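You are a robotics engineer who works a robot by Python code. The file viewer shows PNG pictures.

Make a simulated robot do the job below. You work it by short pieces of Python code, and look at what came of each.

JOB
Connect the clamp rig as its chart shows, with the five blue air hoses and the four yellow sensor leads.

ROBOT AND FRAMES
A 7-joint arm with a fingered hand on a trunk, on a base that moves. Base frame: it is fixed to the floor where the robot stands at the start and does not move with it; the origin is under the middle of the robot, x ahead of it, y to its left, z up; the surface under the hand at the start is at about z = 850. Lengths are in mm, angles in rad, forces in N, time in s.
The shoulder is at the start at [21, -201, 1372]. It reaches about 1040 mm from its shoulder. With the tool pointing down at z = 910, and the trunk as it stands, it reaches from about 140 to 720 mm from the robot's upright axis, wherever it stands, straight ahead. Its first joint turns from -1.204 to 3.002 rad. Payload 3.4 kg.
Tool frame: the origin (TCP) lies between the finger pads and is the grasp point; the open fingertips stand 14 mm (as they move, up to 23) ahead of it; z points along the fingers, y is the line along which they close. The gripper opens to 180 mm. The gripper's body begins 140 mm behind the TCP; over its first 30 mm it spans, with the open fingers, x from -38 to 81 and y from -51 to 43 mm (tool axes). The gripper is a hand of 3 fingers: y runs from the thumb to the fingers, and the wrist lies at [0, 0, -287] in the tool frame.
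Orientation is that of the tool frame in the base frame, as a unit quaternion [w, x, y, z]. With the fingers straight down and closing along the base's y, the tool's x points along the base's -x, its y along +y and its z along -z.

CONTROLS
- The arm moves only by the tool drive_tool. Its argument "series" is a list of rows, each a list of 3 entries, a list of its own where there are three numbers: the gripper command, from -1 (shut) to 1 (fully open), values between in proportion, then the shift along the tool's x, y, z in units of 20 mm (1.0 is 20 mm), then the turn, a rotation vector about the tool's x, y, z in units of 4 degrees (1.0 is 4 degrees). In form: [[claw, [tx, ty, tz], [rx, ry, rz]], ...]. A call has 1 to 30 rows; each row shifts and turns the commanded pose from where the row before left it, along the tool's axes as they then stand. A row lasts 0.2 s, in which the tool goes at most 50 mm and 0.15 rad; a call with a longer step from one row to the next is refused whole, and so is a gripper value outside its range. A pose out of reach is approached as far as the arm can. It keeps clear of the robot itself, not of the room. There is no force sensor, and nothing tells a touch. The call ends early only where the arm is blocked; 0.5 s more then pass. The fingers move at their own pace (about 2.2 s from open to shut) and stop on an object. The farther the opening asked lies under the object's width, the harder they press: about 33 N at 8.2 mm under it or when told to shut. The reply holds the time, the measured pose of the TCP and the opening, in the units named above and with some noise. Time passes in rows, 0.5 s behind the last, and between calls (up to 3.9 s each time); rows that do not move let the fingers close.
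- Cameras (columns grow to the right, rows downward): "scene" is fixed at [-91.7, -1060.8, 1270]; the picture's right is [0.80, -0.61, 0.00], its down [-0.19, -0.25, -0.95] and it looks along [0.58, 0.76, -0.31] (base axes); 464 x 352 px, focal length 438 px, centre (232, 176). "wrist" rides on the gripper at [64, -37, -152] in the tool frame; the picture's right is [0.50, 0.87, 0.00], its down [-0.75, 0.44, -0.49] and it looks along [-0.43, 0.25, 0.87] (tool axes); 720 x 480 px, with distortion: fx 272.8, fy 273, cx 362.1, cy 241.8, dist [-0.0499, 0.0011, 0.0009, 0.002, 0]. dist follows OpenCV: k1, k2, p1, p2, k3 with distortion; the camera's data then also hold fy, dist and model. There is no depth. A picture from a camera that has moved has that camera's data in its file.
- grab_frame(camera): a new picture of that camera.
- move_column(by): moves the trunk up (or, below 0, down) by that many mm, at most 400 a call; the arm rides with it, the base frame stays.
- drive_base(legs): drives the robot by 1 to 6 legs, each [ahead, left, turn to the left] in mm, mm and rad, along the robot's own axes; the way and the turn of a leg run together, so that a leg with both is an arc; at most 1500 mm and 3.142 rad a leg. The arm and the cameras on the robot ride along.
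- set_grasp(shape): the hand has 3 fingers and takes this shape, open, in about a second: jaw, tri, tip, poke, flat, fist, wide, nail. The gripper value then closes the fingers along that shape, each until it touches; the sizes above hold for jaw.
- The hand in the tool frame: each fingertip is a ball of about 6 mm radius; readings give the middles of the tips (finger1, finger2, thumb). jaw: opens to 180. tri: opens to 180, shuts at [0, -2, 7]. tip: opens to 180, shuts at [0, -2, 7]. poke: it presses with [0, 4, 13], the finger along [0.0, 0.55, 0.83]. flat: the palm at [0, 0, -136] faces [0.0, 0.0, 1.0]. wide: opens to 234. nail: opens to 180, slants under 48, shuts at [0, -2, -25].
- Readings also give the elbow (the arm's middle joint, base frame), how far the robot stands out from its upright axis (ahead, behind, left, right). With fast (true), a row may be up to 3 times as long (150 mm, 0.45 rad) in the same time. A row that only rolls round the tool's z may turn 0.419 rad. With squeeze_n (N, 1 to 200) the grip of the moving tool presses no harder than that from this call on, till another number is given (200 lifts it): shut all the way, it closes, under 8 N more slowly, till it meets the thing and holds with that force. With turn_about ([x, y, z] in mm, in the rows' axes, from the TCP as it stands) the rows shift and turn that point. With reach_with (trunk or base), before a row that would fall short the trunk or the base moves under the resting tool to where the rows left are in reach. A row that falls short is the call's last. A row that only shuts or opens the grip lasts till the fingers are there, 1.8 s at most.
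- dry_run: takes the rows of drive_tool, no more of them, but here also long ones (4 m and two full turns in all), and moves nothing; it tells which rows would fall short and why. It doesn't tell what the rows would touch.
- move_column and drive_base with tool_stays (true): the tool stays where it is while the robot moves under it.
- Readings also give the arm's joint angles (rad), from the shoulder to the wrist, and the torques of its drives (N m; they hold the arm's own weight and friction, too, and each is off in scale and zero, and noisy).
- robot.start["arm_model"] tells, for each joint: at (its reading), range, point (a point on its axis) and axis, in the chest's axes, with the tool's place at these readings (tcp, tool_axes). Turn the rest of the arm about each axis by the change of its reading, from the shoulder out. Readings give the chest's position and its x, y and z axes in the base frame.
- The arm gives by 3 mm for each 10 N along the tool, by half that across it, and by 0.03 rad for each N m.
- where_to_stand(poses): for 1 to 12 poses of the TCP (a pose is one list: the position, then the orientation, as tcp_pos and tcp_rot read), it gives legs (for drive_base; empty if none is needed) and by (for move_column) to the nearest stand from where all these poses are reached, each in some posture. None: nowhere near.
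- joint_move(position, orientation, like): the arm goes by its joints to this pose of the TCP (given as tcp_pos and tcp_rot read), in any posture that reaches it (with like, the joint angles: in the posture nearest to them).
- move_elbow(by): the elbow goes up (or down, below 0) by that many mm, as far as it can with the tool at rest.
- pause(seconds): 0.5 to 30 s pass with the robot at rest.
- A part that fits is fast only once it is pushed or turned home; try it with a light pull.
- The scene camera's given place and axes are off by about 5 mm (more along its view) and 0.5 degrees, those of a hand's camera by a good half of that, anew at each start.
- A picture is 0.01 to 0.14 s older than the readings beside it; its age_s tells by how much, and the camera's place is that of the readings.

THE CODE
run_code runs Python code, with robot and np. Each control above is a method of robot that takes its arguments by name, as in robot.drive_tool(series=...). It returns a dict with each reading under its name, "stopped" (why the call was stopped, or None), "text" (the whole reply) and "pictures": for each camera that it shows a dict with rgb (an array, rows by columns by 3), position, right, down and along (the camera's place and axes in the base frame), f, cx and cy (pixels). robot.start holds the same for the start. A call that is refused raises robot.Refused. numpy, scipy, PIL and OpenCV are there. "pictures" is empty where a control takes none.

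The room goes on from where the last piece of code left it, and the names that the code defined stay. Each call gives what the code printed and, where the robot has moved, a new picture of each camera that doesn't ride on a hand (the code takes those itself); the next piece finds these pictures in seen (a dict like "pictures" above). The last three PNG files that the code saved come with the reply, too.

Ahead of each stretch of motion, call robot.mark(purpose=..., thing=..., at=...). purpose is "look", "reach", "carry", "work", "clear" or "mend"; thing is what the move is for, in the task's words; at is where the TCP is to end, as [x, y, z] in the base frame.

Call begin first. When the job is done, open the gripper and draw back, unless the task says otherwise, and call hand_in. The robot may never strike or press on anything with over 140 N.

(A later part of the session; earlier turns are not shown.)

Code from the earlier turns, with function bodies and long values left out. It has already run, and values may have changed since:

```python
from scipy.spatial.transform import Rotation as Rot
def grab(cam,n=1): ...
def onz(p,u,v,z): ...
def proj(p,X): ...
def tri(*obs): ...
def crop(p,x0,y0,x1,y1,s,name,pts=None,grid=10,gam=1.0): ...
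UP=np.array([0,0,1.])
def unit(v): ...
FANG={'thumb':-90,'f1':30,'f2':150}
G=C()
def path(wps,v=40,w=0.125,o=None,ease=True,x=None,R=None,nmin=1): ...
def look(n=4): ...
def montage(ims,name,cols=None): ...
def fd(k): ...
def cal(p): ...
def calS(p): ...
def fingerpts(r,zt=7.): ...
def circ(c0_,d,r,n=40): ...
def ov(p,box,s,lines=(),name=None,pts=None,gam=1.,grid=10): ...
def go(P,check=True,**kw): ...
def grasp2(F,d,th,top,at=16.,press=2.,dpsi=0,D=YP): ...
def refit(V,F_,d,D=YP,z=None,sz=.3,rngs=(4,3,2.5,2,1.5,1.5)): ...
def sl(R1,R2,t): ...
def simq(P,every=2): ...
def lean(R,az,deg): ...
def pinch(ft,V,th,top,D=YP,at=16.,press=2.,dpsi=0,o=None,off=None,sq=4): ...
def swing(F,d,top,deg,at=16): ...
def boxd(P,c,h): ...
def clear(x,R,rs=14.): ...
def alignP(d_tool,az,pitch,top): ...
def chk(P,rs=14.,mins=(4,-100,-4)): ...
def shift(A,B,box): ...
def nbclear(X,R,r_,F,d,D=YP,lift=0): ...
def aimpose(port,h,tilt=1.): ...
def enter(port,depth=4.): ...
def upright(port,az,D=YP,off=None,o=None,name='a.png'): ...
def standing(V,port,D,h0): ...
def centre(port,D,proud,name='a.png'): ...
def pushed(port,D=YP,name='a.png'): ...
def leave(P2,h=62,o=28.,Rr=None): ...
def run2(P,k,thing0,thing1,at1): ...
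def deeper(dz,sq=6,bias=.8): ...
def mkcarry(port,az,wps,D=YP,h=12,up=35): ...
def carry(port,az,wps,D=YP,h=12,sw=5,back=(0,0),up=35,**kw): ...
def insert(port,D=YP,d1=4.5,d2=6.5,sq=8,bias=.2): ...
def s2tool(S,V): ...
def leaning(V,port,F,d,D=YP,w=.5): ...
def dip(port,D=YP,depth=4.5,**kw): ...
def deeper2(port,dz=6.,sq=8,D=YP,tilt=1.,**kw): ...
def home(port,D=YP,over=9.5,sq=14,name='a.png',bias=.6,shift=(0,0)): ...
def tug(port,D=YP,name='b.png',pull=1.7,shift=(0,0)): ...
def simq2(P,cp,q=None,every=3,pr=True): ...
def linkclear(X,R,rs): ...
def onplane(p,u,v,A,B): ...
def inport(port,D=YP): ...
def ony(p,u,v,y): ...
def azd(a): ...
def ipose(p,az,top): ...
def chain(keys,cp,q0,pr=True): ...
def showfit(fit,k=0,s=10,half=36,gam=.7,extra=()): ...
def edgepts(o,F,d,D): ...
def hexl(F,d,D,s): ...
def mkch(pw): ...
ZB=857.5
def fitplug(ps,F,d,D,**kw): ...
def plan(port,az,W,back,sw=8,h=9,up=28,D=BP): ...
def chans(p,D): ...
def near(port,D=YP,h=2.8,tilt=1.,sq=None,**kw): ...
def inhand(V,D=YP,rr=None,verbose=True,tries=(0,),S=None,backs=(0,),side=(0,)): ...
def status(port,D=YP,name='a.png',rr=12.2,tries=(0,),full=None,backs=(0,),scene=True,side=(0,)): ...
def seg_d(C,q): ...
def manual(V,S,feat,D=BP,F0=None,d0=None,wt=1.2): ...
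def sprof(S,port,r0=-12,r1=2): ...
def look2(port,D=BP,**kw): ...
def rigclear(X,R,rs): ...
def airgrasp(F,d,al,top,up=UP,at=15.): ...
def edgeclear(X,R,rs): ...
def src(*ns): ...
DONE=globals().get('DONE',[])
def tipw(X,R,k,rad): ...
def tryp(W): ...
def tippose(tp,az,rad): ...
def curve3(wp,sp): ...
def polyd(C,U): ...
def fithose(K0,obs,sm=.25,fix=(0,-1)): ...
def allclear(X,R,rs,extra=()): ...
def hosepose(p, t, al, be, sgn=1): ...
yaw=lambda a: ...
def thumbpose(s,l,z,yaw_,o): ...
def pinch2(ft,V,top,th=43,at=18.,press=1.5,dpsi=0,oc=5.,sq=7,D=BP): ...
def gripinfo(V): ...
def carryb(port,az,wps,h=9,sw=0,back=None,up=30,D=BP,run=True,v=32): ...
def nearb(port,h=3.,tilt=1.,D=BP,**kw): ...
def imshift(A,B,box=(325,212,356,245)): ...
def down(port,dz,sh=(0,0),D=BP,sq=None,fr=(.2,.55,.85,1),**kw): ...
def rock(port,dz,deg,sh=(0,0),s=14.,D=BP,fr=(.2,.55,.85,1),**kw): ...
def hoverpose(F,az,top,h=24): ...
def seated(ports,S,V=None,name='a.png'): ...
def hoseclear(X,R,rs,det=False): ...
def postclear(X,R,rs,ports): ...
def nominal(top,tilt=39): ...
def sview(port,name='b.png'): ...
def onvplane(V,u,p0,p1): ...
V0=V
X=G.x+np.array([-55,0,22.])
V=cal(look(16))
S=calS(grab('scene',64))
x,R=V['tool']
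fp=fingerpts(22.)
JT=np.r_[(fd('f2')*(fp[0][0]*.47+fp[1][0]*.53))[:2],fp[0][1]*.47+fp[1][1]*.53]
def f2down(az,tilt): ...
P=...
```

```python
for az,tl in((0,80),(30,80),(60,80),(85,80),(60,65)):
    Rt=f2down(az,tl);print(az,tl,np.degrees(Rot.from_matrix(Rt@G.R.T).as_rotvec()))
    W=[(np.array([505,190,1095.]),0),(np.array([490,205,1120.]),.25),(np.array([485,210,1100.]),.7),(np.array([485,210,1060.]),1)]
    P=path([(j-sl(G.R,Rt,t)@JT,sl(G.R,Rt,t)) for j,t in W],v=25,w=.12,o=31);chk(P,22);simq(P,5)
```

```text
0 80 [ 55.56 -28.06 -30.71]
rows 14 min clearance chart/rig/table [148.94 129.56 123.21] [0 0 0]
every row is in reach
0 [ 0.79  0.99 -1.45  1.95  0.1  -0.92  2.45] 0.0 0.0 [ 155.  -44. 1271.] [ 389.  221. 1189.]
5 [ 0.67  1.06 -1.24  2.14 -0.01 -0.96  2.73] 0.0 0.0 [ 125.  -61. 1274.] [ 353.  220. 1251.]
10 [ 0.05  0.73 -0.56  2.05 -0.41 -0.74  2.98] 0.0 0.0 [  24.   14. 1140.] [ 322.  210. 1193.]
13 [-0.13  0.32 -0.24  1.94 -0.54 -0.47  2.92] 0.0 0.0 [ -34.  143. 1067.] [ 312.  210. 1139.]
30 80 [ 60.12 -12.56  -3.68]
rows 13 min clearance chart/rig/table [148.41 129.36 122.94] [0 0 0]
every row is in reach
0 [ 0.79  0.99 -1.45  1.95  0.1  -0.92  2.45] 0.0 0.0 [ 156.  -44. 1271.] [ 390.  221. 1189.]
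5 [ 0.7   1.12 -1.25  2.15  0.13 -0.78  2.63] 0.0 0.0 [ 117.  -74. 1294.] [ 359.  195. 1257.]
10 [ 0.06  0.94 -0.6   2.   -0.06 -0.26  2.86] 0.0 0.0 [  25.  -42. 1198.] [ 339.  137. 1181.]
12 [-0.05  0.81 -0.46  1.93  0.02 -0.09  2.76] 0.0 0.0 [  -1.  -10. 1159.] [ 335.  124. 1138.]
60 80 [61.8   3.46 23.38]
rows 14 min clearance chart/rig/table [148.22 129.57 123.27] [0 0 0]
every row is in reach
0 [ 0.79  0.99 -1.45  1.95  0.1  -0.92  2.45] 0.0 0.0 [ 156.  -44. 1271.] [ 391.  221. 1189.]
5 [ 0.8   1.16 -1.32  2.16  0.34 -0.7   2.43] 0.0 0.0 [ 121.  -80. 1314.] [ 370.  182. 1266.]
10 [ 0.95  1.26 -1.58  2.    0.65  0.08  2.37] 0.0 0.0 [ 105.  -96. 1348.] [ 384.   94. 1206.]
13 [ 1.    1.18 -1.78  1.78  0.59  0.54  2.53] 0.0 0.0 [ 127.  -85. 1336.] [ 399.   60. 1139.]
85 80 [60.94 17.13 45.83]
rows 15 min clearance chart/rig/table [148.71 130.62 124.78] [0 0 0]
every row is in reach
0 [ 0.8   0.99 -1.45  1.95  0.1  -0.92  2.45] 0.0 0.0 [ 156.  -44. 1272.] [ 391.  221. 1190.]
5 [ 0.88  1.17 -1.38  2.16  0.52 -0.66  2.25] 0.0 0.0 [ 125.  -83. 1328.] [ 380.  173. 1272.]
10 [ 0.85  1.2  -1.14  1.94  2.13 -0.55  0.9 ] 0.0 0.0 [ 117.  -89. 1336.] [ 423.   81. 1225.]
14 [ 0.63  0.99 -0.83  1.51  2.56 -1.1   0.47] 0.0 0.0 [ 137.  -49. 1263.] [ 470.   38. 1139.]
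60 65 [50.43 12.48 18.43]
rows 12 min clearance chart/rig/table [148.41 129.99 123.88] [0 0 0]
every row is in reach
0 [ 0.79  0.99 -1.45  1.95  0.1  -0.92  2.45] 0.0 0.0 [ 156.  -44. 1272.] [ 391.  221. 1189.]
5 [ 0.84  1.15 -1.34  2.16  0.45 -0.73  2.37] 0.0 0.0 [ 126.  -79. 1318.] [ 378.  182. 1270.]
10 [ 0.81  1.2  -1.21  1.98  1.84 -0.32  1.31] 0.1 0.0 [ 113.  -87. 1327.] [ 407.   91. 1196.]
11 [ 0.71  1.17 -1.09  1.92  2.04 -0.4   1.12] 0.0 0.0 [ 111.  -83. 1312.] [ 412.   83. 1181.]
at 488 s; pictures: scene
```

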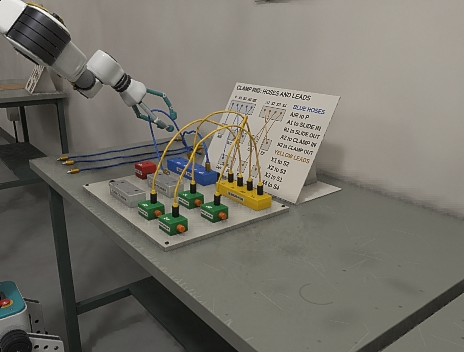

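```python
Rt=f2down(62,80);R0=G.R.copy()
W=[(np.array([515,188,1085.]),.03),(np.array([505,205,1125.]),.2)]
P=path([(j-sl(R0,Rt,t)@JT,sl(R0,Rt,t)) for j,t in W],v=18,w=.1,o=31);chk(P,22)
robot.mark(purpose='mend',thing='first blue air hose, caught on a finger',at=P[-1][0].tolist());go(P)
def two(box=(90,50,240,200),s=9):
    V=cal(look(6));G.V=V;S=calS(grab('scene',24));G.S=S
    crop(V,0,0,720,480,2,'a.png',grid=50,gam=.8);crop(S,*box,s,'b.png',grid=10,gam=.8);return V,S
V,S=two()
```

```text
rows 8 min clearance chart/rig/table [146.1  126.34 118.67] [0 0 0]
every row is in reach
t 489.8 stop None tcp [ 586.3  268.1 1083.7] err [-1.64 -2.02  1.17] rot err [ 0.12 -0.53 -0.04] open 32.8
  tips [[19.5, 11.1, 6.9], [-18.9, 11.0, 7.1], [-0.1, -22.3, 7.1]] q [0.895, 1.108, -1.389, 2.145, 0.332, -0.815, 2.419]
at 499 s; pictures: scene, a.png, b.png
```

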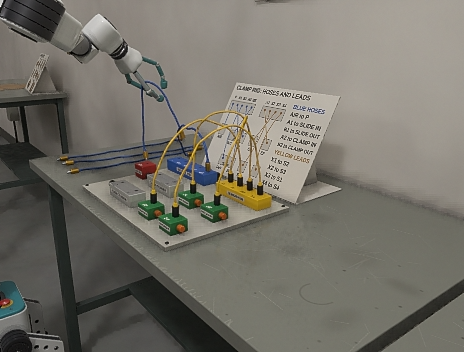

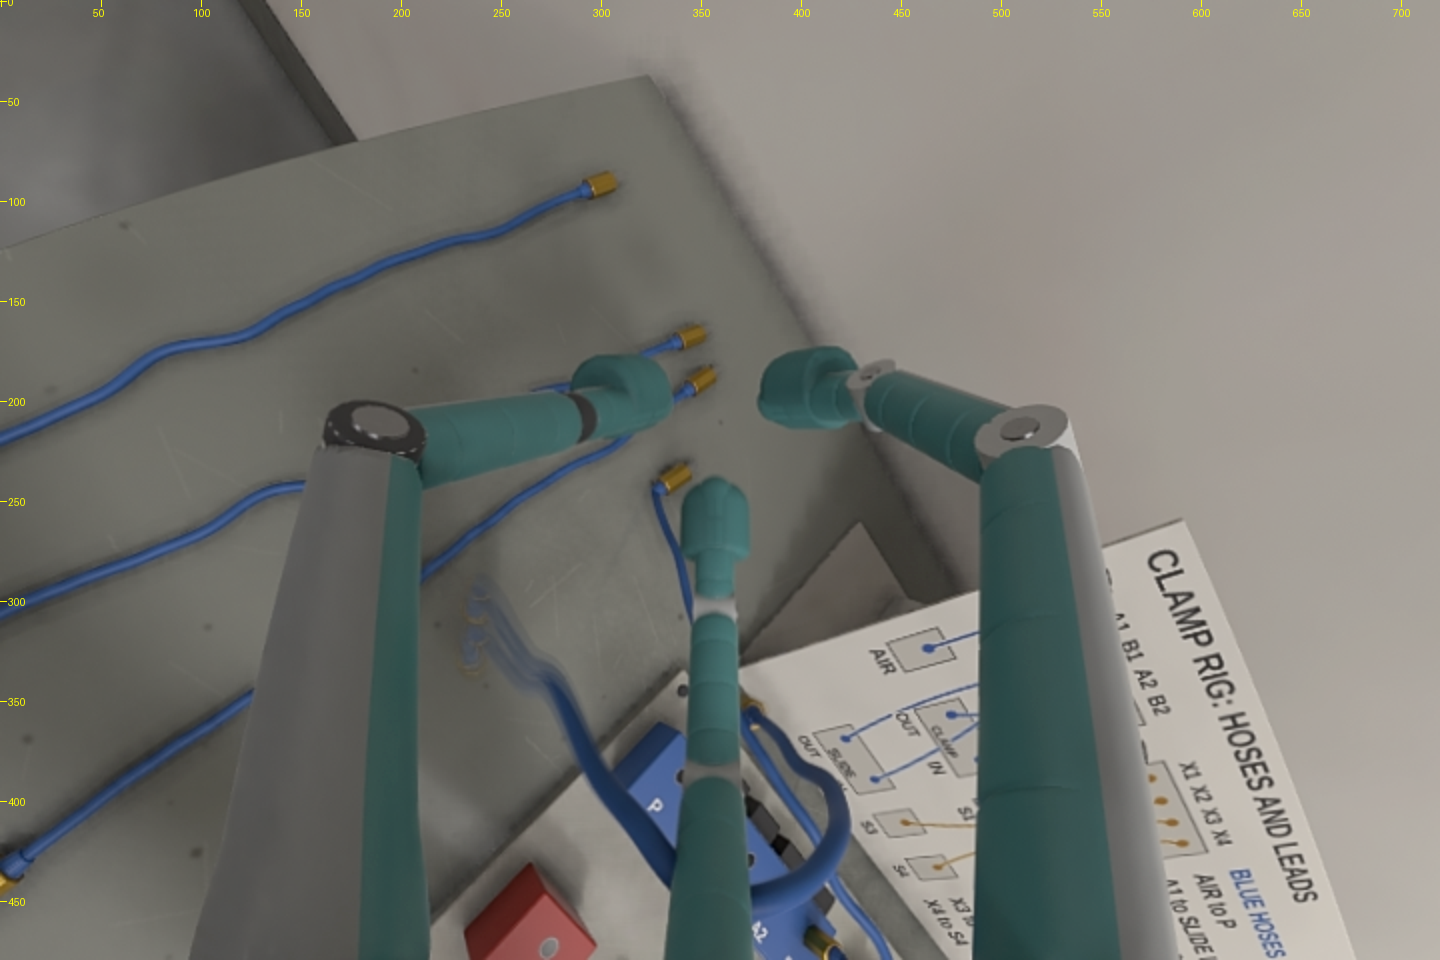

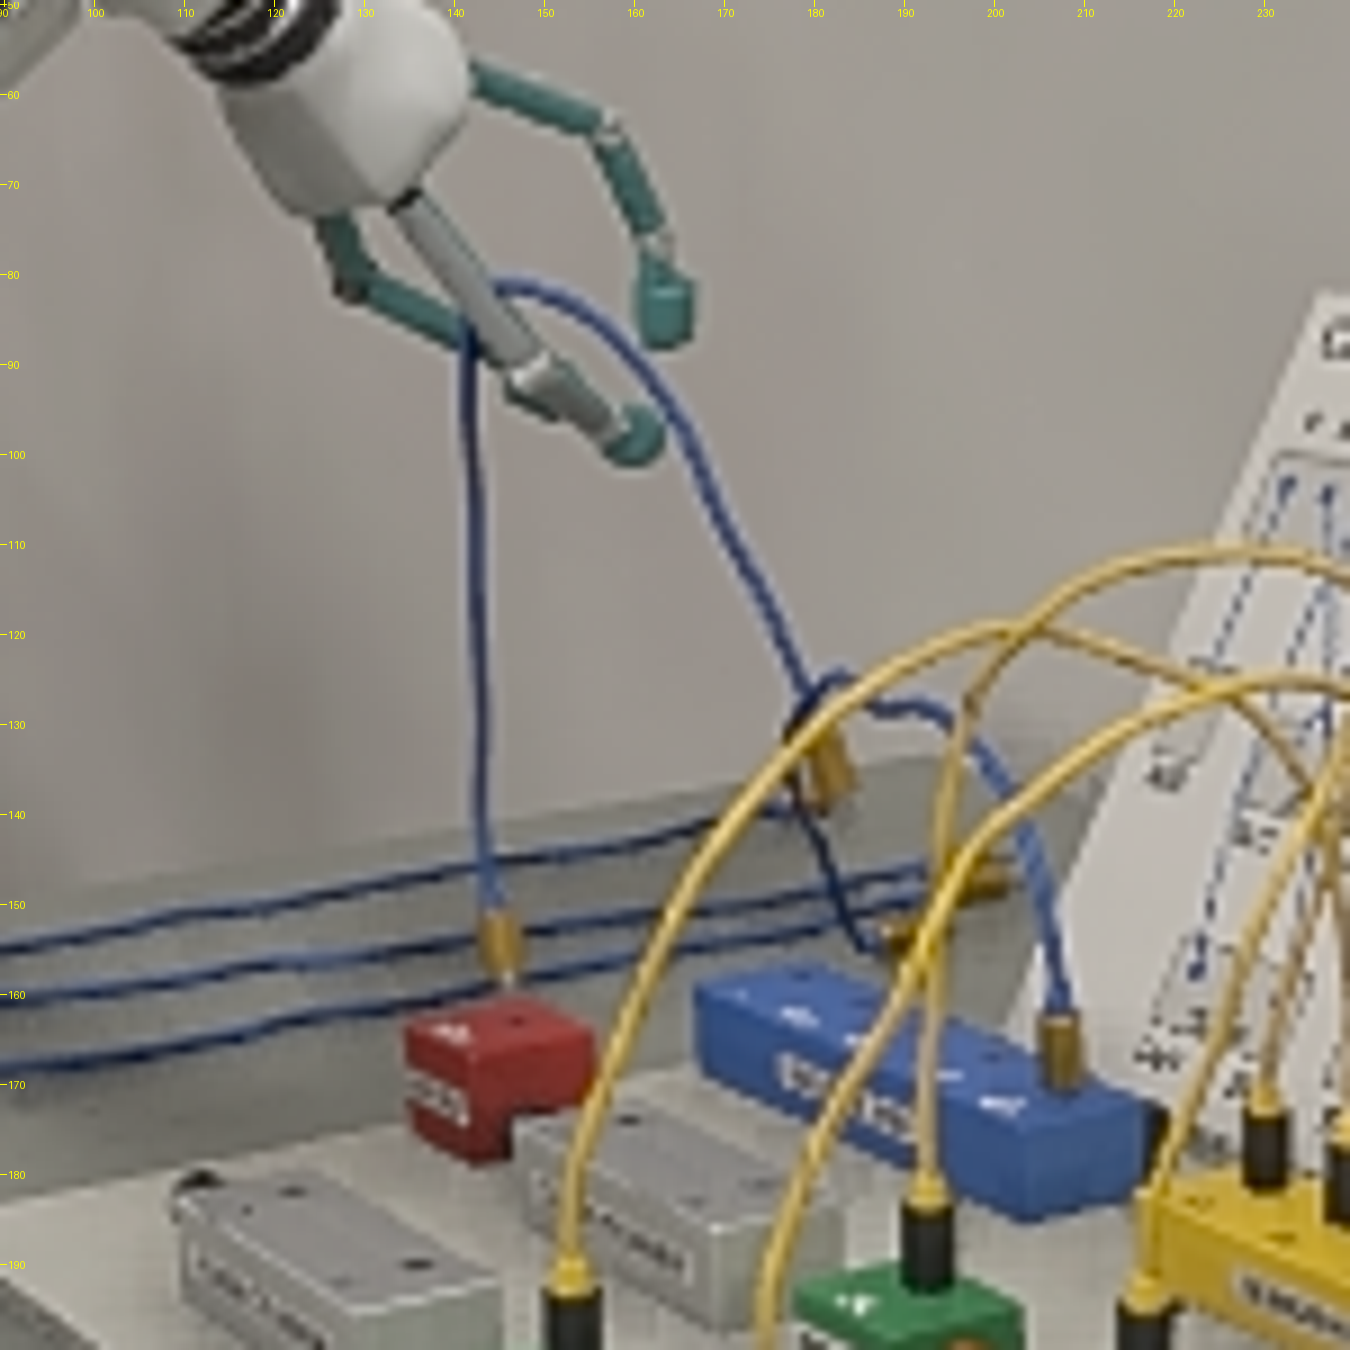

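```python
V=cal(look(12));G.V=V;S=calS(grab('scene',48));G.S=S
montage([crop(V,335,310,440,440,7,None,grid=10,gam=.6),crop(S,168,112,198,150,24,None,grid=5,gam=.8)],'a.png')
print(tri((V,372,356),(S,181.5,132)),onz(V,337,238,ZB),onz(V,329,244,ZB))
```

```text
(array([589.51, 126.71, 967.64]), array([2.63, 2.63])) [686.96 238.12 857.5 ] [670.22 237.96 857.5 ]
at 499 s; pictures: a.png
```

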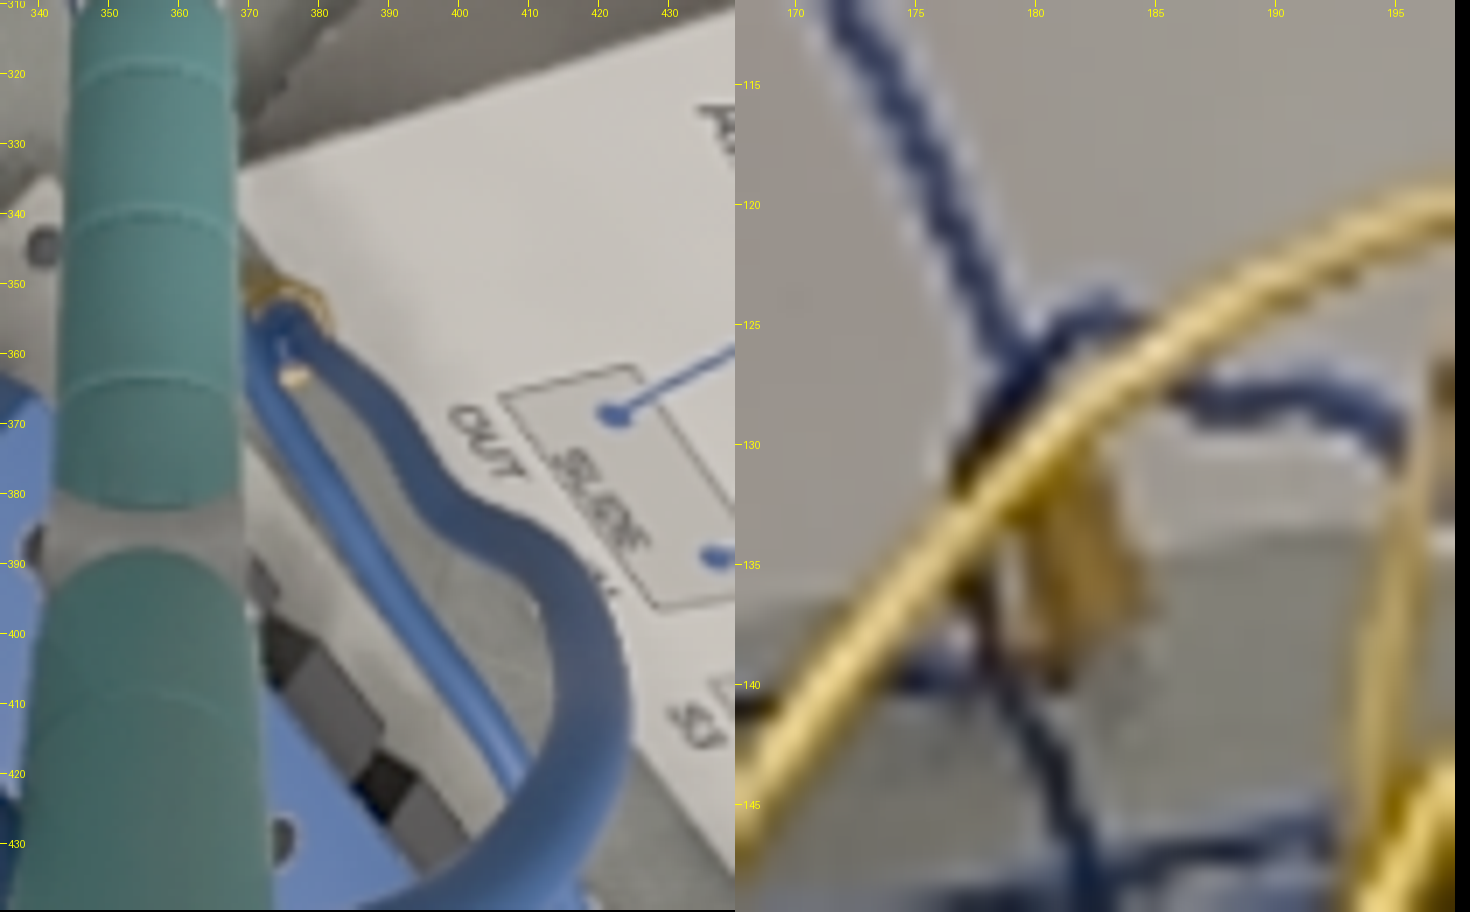

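```python
W=[(np.array([545,203,1128.]),.2),(np.array([565,205,1150.]),.2),(np.array([555,212,1180.]),.22),(np.array([500,220,1180.]),.35)]
P=path([(j-sl(R0,Rt,t)@JT,sl(R0,Rt,t)) for j,t in W],v=16,w=.08,o=31);chk(P,22)
robot.mark(purpose='mend',thing='first blue air hose, caught on a finger',at=P[-1][0].tolist());go(P)
V,S=two((80,30,240,190),8)
```

```text
rows 12 min clearance chart/rig/table [177.84 211.8  209.12] [3 1 0]
every row is in reach
t 502.4 stop None tcp [ 575.1  295.7 1149.7] err [-2.71 -0.77  1.64] rot err [ 0.34 -0.78  0.08] open 31.9
  tips [[19.5, 11.1, 6.9], [-18.9, 11.0, 7.1], [-0.1, -22.3, 7.1]] q [0.972, 1.18, -1.344, 2.234, 0.538, -0.709, 2.384]
at 511 s; pictures: scene, a.png, b.png
```

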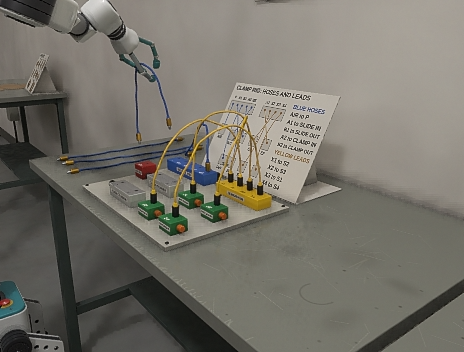

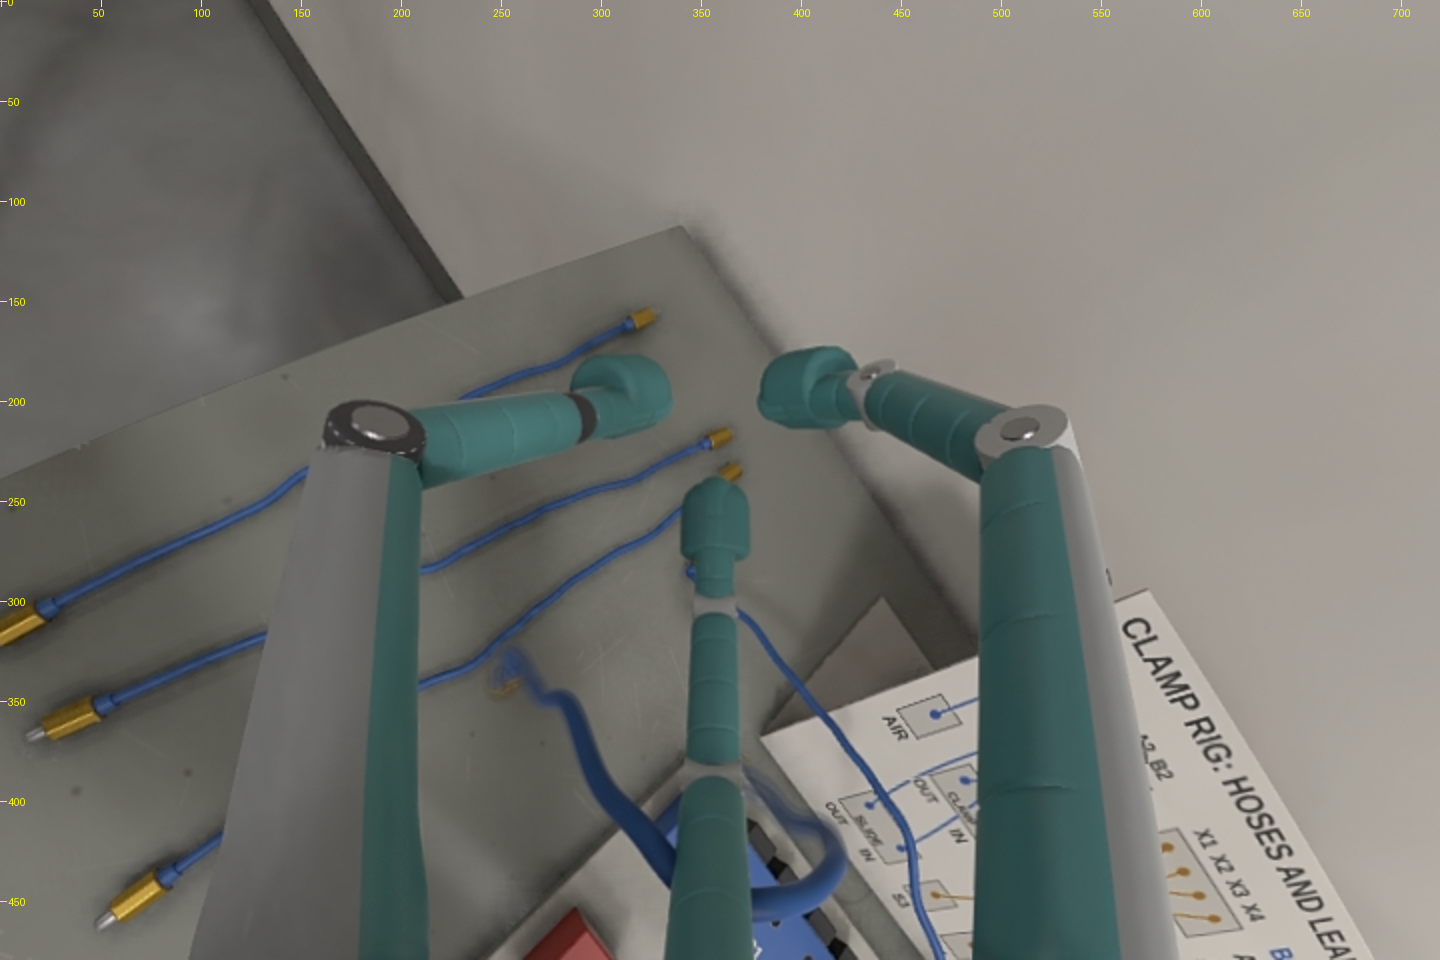

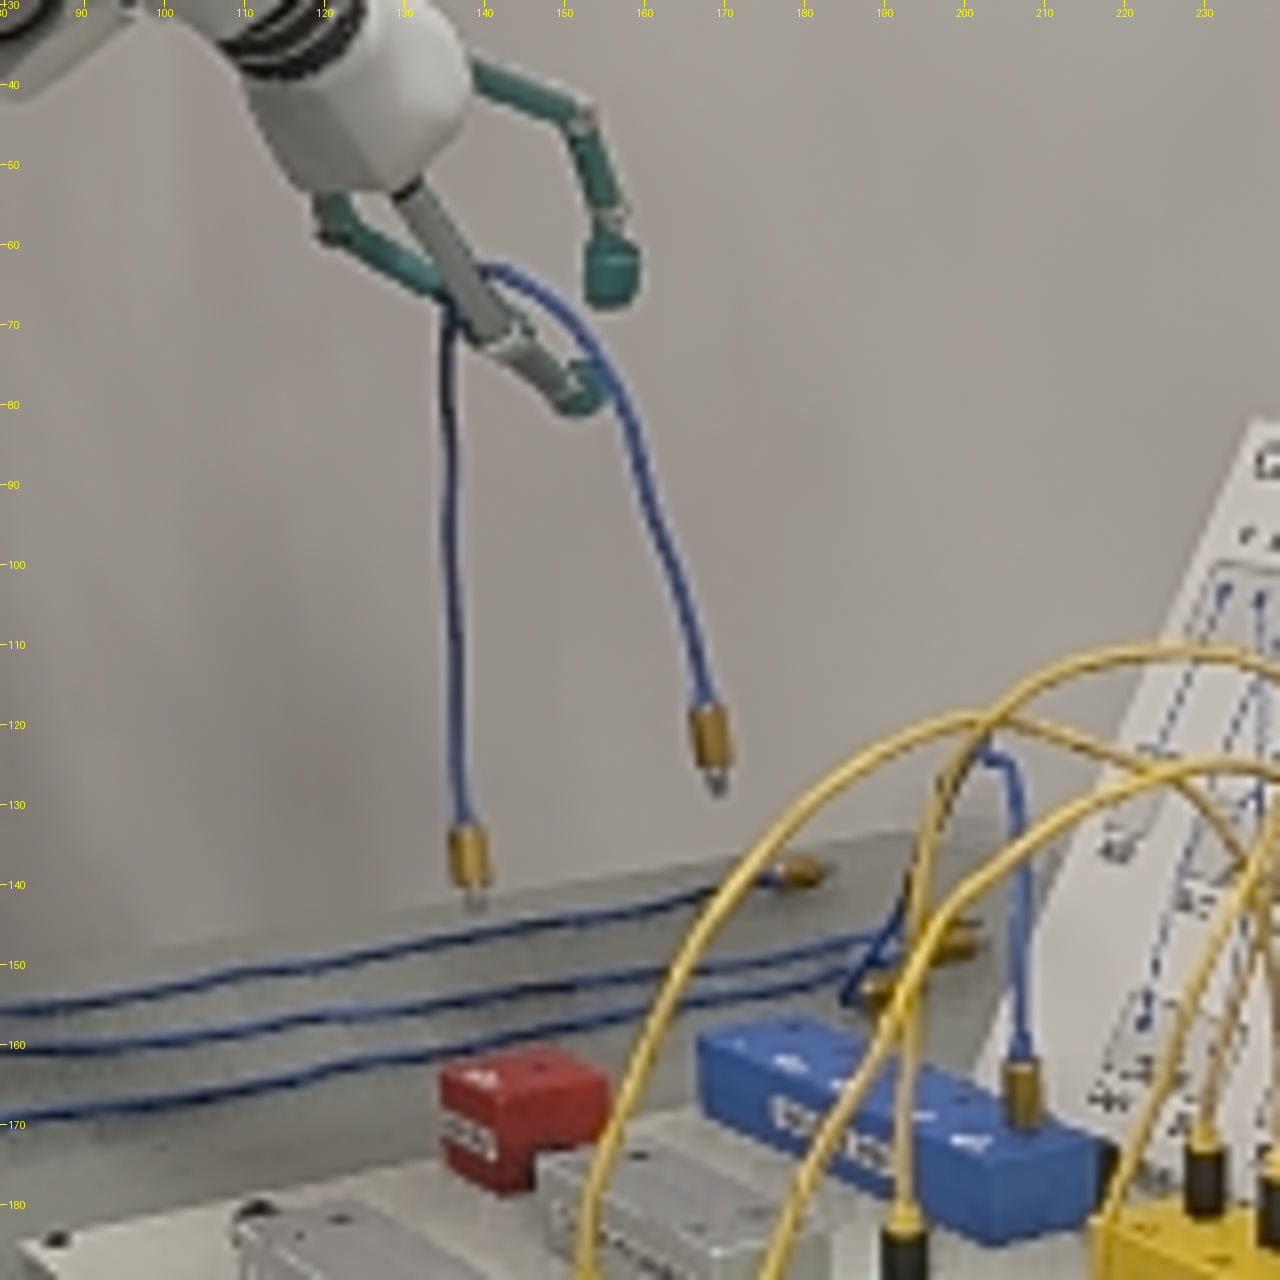

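```python
W=[(np.array([470,215,1140.]),.55),(np.array([450,210,1112.]),1.)]
P=path([(j-sl(R0,Rt,t)@JT,sl(R0,Rt,t)) for j,t in W],v=16,w=.09,o=31);chk(P,22);simq(P,3)
robot.mark(purpose='mend',thing='first blue air hose, caught on a finger',at=P[-1][0].tolist());go(P)
V,S=two((60,30,230,200),8)
```

```text
rows 10 min clearance chart/rig/table [256.89 223.59 233.24] [0 9 6]
every row is in reach
0 [ 0.94  1.2  -1.34  2.22  0.56 -0.63  2.37] 0.0 0.0 [ 123.  -89. 1343.] [ 379.  171. 1315.]
3 [ 0.82  1.3  -1.34  2.18  0.61 -0.26  2.35] 0.0 0.0 [  86. -103. 1349.] [ 360.  125. 1266.]
6 [ 1.14  1.34 -1.8   2.09  0.65  0.18  2.41] 0.0 0.0 [  88. -108. 1379.] [ 359.   83. 1223.]
9 [ 1.17  1.31 -1.91  1.96  0.56  0.5   2.57] 0.0 0.0 [  98. -104. 1376.] [ 369.   57. 1190.]
t 513.2 stop None tcp [ 497.5  307.3 1141.8] err [-4.16  0.14  1.28] rot err [ 0.17 -0.5   0.06] open 32.3
  tips [[19.5, 11.1, 6.9], [-18.9, 11.0, 7.1], [-0.1, -22.3, 7.1]] q [1.248, 1.307, -1.988, 1.995, 0.63, 0.483, 2.496]
at 520 s; pictures: scene, a.png, b.png
```

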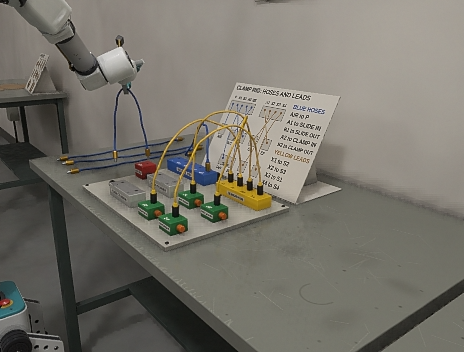

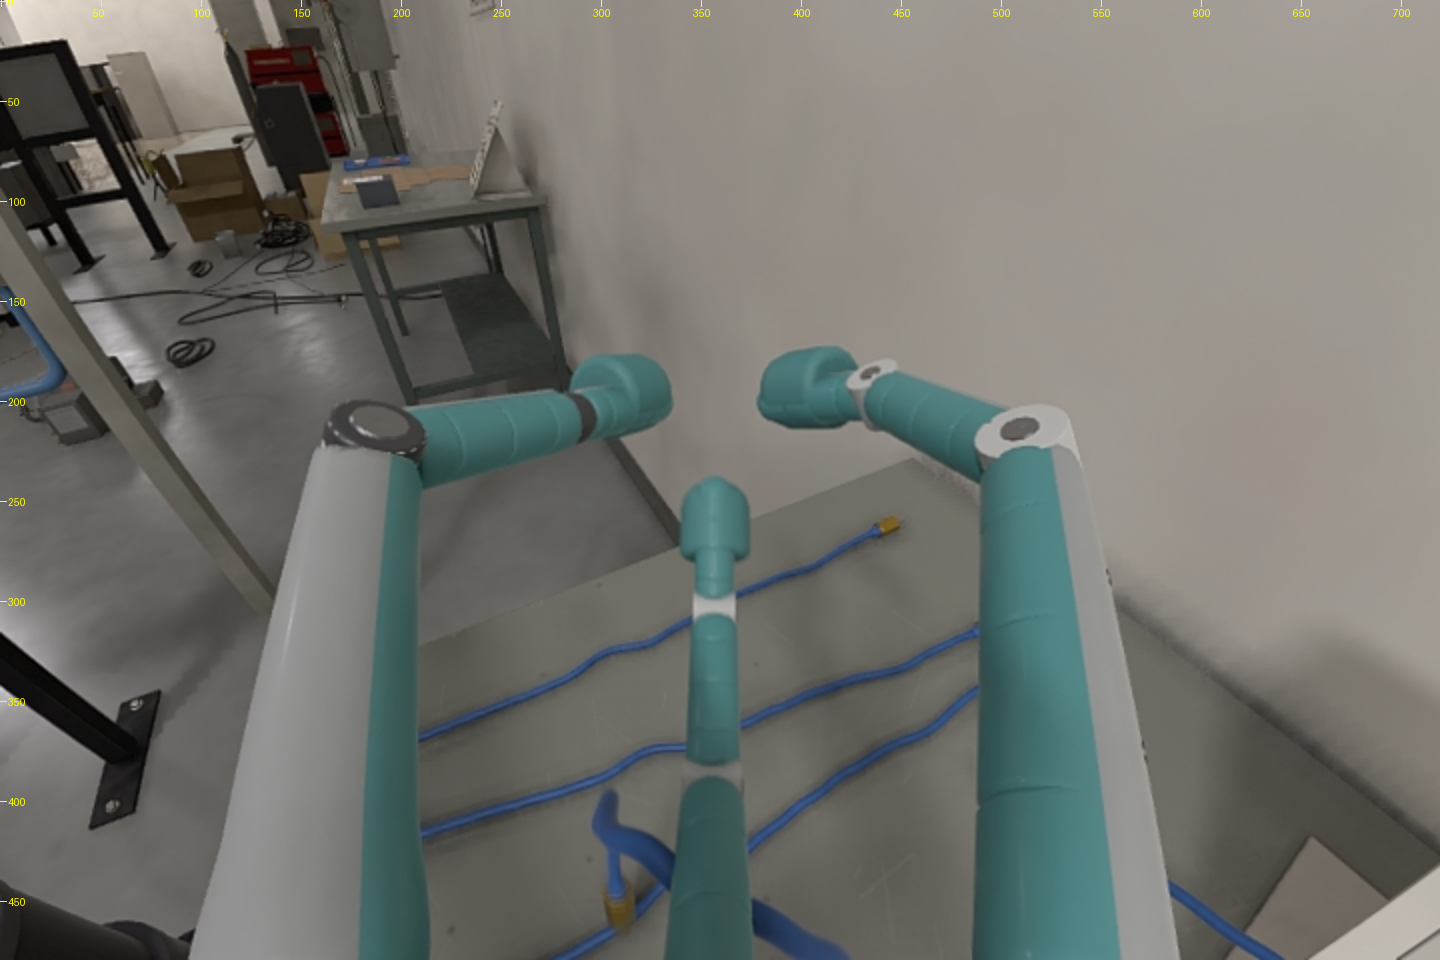

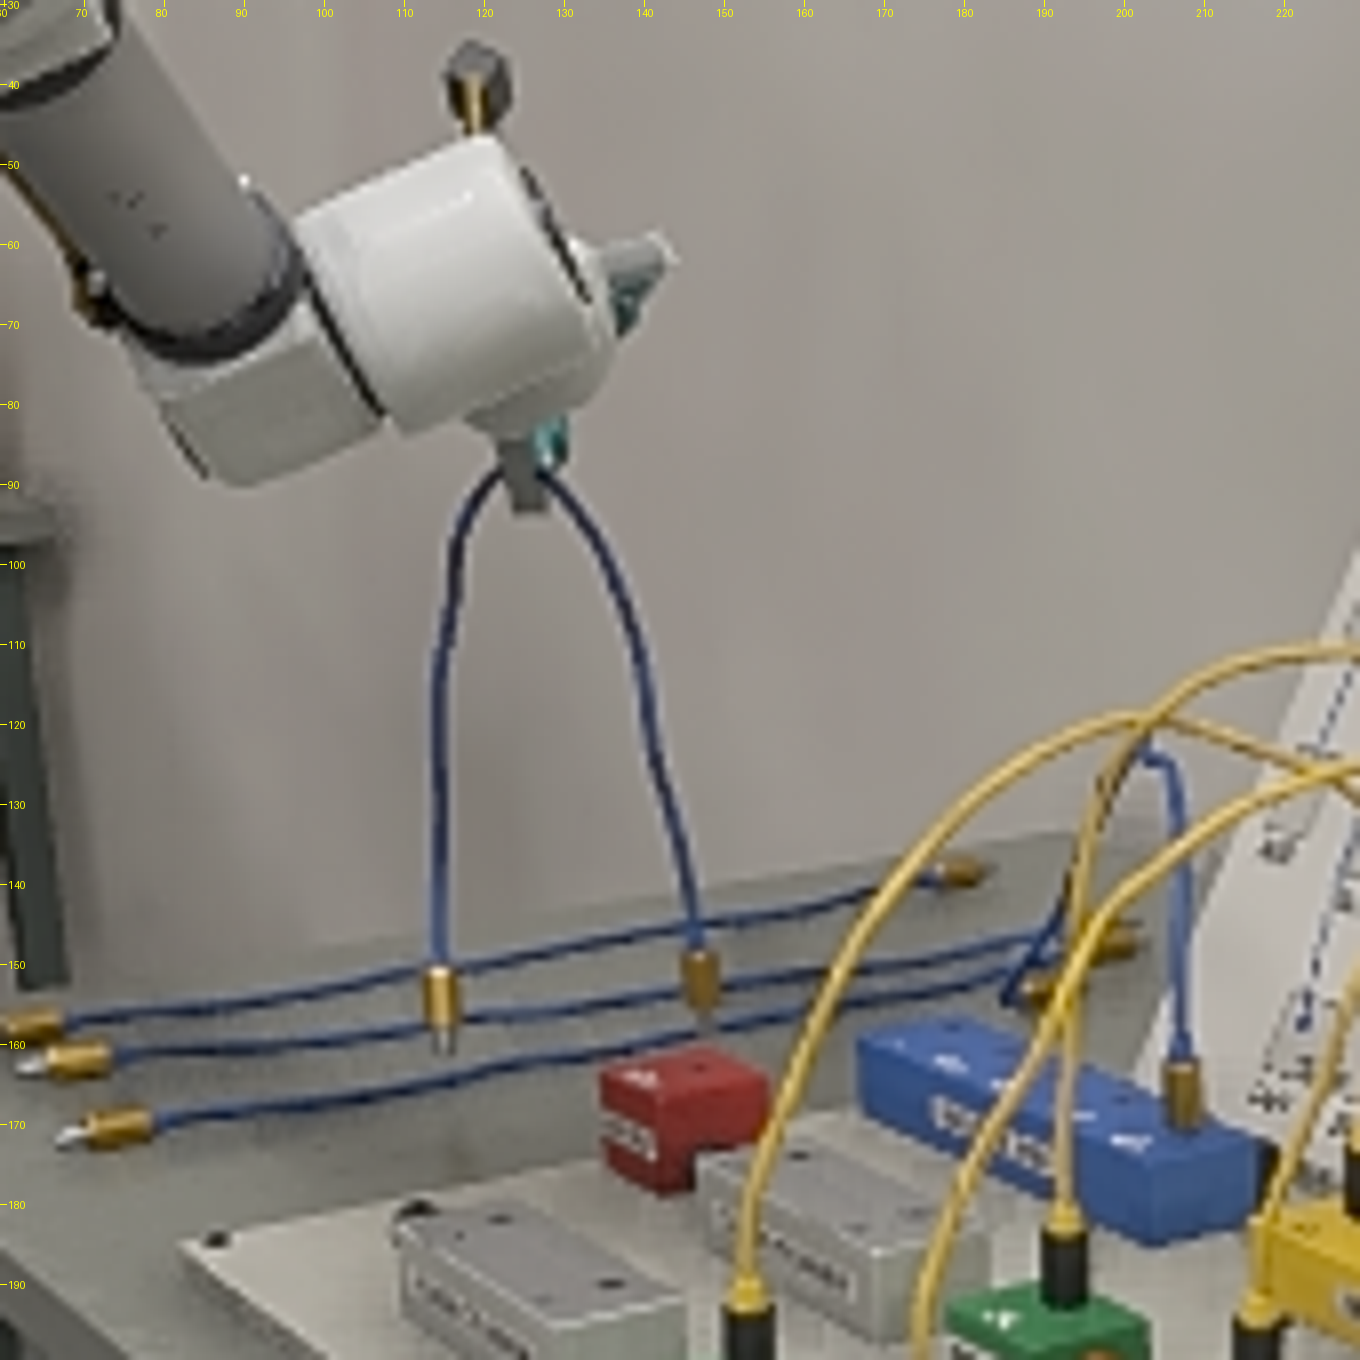

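```python
V=cal(look(4));S=calS(grab('scene',64));x,R=V['tool']
L=[]
for k in('f1','f2','thumb'):
    L.append(np.array([x+R@(fd(k)*p[0]+[0,0,p[1]]) for p in fingerpts(22.)]))
J=x+R@JT;a=unit(L[1][1]-L[1][0]);L.append(circ(J,a,8.3));print(J,proj(S,J))
montage([ov(S,(112,76,140,102),30,L,gam=.8,grid=2),crop(V,300,400,420,480,7,None,grid=10,gam=.7)],'a.png')
```

```text
[ 446.7   208.57 1112.51] [[124.52  86.99]]
at 520 s; pictures: a.png
```

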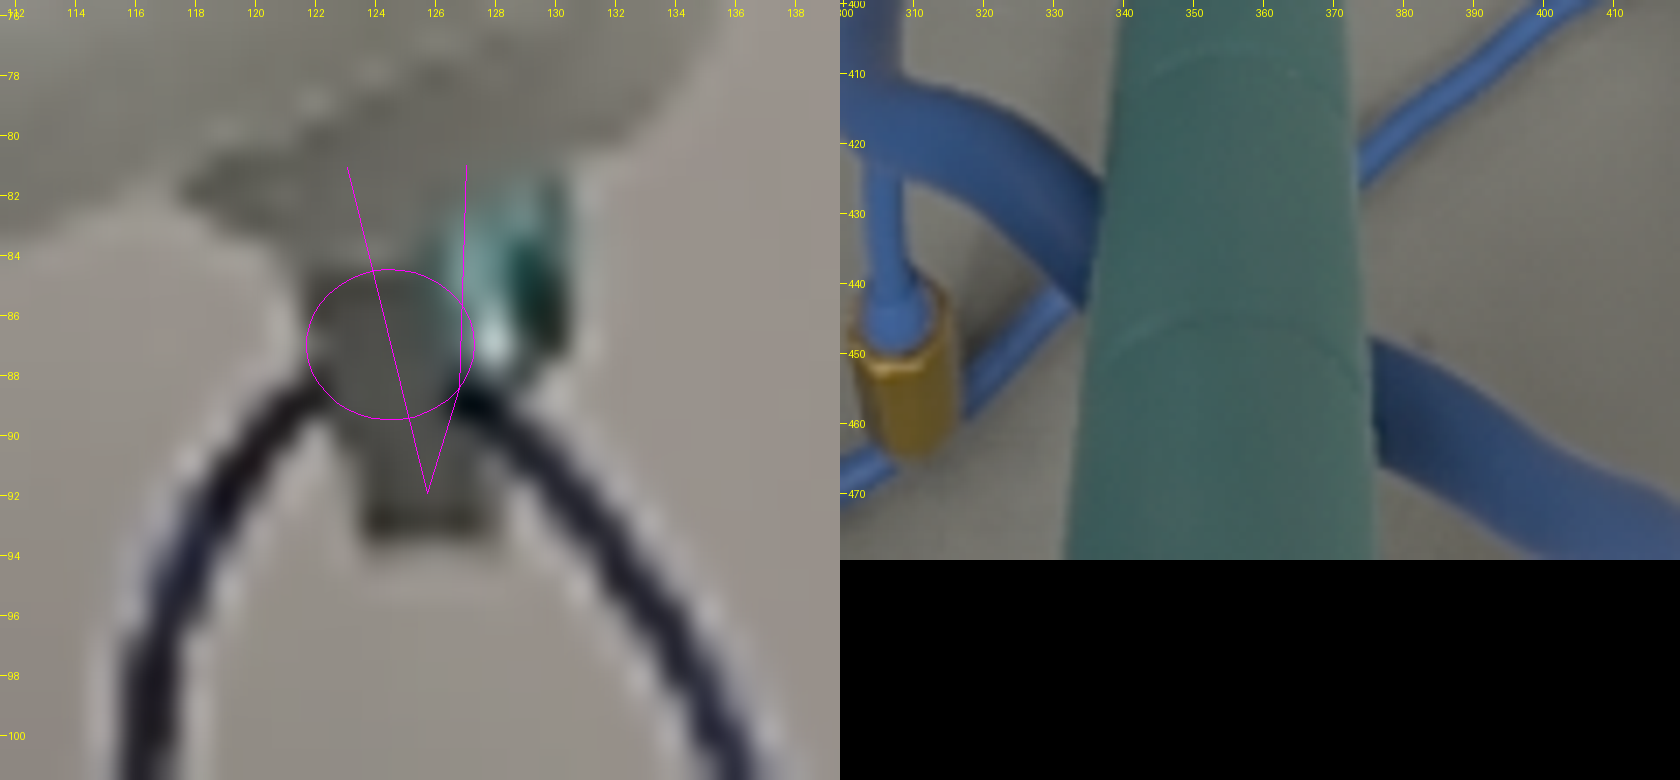

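```python
def jpose(j,az,tl):R_=f2down(az,tl);return np.array(j,float)-R_@JT,R_
print(tri((S,115,160.5),(V,310,466)))
W=[jpose((390,200,1112),55,74),jpose((352,200,1104),48,68),jpose((362,200,1085),45,66),jpose((410,200,1060),40,64),jpose((465,200,1010),33,62),jpose((505,200,960),27,60),jpose((522,200,925),24,60)]
P=path(W,v=20,w=.09,o=31);chk(P,22);simq(P,3)
for x_,R_,o in P[-6:]:print(x_.round(),rigclear(x_,R_,22.),(x_-R_[:,2]*287).round())
```

```text
(array([420.44, 267.63, 871.09]), array([0.58, 0.58]))
rows 20 min clearance chart/rig/table [111.93  82.26  26.51] [19 19 19]
every row is in reach
0 [ 1.24  1.34 -1.98  2.02  0.64  0.45  2.49] 0.0 0.0 [  89. -111. 1384.] [ 354.   58. 1195.]
3 [ 1.18  1.52 -1.83  2.36  1.62  0.11  1.57] 0.4 0.1 [  28. -126. 1406.] [ 269.   74. 1214.]
6 [ 1.79  1.38 -2.41  2.3   2.53  0.23  0.83] 0.0 0.0 [  81. -117. 1431.] [ 264.   97. 1198.]
9 [ 1.68  1.23 -2.32  2.17  2.59  0.32  0.88] 0.0 0.0 [ 135.  -97. 1428.] [ 305.  109. 1179.]
12 [ 1.56  1.1  -2.25  2.03  2.61  0.4   0.94] 0.0 0.0 [ 178.  -74. 1411.] [ 339.  121. 1147.]
15 [ 1.46  0.98 -2.2   1.87  2.64  0.46  0.99] 0.0 0.0 [ 214.  -47. 1389.] [ 371.  133. 1112.]
18 [ 1.33  0.87 -2.14  1.7   2.63  0.49  1.06] 0.0 0.0 [ 239.  -19. 1354.] [ 395.  143. 1067.]
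19 [ 1.31  0.86 -2.12  1.67  2.62  0.5   1.07] 0.0 0.0 [ 241.  -15. 1347.] [ 398.  145. 1058.]
[576. 258. 986.] [200.1 117.2 210.8 129.6] [ 361.  129. 1124.]
[589. 255. 971.] [192.  107.1 204.3 118.7] [ 371.  133. 1111.]
[601. 253. 956.] [184.4  99.  198.1 108.2] [ 381.  137. 1098.]
[612. 250. 940.] [175.7  93.  189.8  98. ] [ 389.  140. 1083.]
[621. 247. 923.] [166.6  87.4 180.1  88.8] [ 395.  143. 1066.]
[625. 246. 914.] [162.3  84.8 175.4  84.9] [ 398.  145. 1058.]
at 520 s; pictures: scene
```

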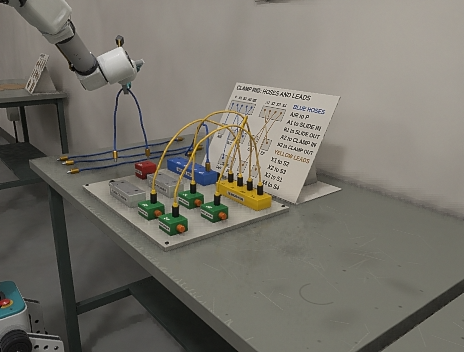

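```python
for azs in((78,78,72,65,58,50),(80,85,85,85,85,85)):
    W=[jpose(j,a,t) for j,a,t in zip([(510,195,1114),(545,198,1102),(530,198,1082),(475,198,1050),(415,198,1000),(375,198,945)],azs,(80,80,78,72,66,60))]
    P=path(W,v=20,w=.09,o=31);chk(P,22);simq(P,3)
    for x_,R_,o in P[-3:]:print(x_.round(),rigclear(x_,R_,22.),(x_-R_[:,2]*287).round())
```

```text
rows 18 min clearance chart/rig/table [193.63  90.31  46.51] [ 5 17 17]
every row is in reach
0 [ 1.3   1.28 -2.04  1.91  0.53  0.57  2.62] 0.0 0.0 [ 112. -103. 1383.] [ 383.   50. 1191.]
3 [ 1.42  1.07 -2.17  1.51  0.33  0.94  2.88] 0.0 0.0 [ 185.  -67. 1384.] [ 480.   26. 1192.]
6 [ 1.34  1.05 -2.12  1.52  0.41  0.8   2.8 ] 0.0 0.0 [ 188.  -63. 1369.] [ 474.   37. 1165.]
9 [ 1.25  1.17 -2.07  1.76  0.47  0.52  2.66] 0.0 0.0 [ 143.  -87. 1364.] [ 404.   54. 1151.]
12 [ 1.04  1.24 -1.91  1.91  0.64  0.32  2.41] 0.0 0.0 [ 109.  -97. 1347.] [ 349.   68. 1126.]
15 [ 0.45  1.24 -1.3   2.01  0.87  0.06  2.07] 0.1 0.0 [  58.  -96. 1297.] [ 305.   85. 1095.]
17 [ 0.12  1.15 -0.96  2.    0.76 -0.06  2.1 ] 0.0 0.0 [  22.  -84. 1257.] [ 288.   94. 1078.]
[457. 289. 962.] [173.8 160.  165.  116.5] [ 305.   85. 1095.]
[451. 286. 944.] [169.3 155.8 157.5 106.1] [ 293.   91. 1084.]
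[448. 285. 934.] [167.2 150.9 153.8 101.3] [ 288.   94. 1078.]
rows 20 min clearance chart/rig/table [182.92  85.5   46.51] [ 5 19 19]
every row is in reach
0 [ 1.3   1.28 -2.04  1.91  0.53  0.56  2.61] 0.0 0.0 [ 110. -104. 1383.] [ 381.   51. 1191.]
3 [ 1.42  1.09 -2.17  1.53  0.3   0.95  2.88] 0.0 0.0 [ 180.  -71. 1385.] [ 474.   26. 1192.]
6 [ 1.38  0.94 -2.2   1.31  0.28  1.11  2.89] 0.0 0.0 [ 221.  -39. 1369.] [ 517.   28. 1168.]
9 [ 1.37  1.02 -2.21  1.46  0.2   0.97  2.86] 0.0 0.0 [ 196.  -58. 1371.] [ 474.   36. 1155.]
12 [ 1.33  1.08 -2.22  1.56  0.13  0.85  2.83] 0.0 0.0 [ 175.  -71. 1367.] [ 432.   44. 1137.]
15 [ 1.27  1.11 -2.23  1.63  0.08  0.75  2.79] 0.0 0.0 [ 161.  -77. 1358.] [ 395.   52. 1113.]
18 [ 1.19  1.11 -2.22  1.65  0.06  0.65  2.74] 0.0 0.0 [ 155.  -76. 1344.] [ 367.   61. 1083.]
19 [ 1.17  1.11 -2.22  1.65  0.06  0.64  2.73] 0.0 0.0 [ 155.  -75. 1341.] [ 363.   63. 1078.]
[398. 311. 960.] [154.8 159.2 156.6 118.3] [ 376.   58. 1094.]
[389. 311. 943.] [147.6 157.2 146.5 109. ] [ 367.   61. 1083.]
[385. 311. 934.] [143.9 156.2 141.5 104.4] [ 363.   63. 1078.]
at 520 s; pictures: scene
```

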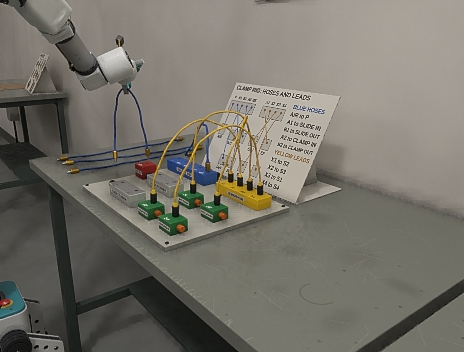

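```python
W=[jpose(j,a,t) for j,a,t in zip([(505,195,1114),(540,198,1104),(530,198,1082),(475,198,1050),(415,198,1000),(372,198,945)],(76,78,73,65,58,50),(80,80,78,72,66,60))]
P=path(W,v=17,w=.09,o=31);chk(P,22)
robot.mark(purpose='mend',thing='first blue air hose, caught on a finger',at=P[-1][0].tolist());go(P)
V,S=two((50,70,220,200),8)
```

```text
rows 20 min clearance chart/rig/table [197.33  90.34  46.51] [ 5 19 19]
every row is in reach
t 524.4 stop None tcp [446.3 285.2 934.8] err [1.56 0.51 0.64] rot err [ 0.08 -0.68  0.01] open 32.3
  tips [[19.5, 11.1, 6.9], [-18.9, 11.0, 7.1], [-0.1, -22.3, 7.1]] q [0.028, 1.121, -0.831, 2.03, 0.892, -0.124, 1.927]
at 524 s; pictures: scene, a.png, b.png
```

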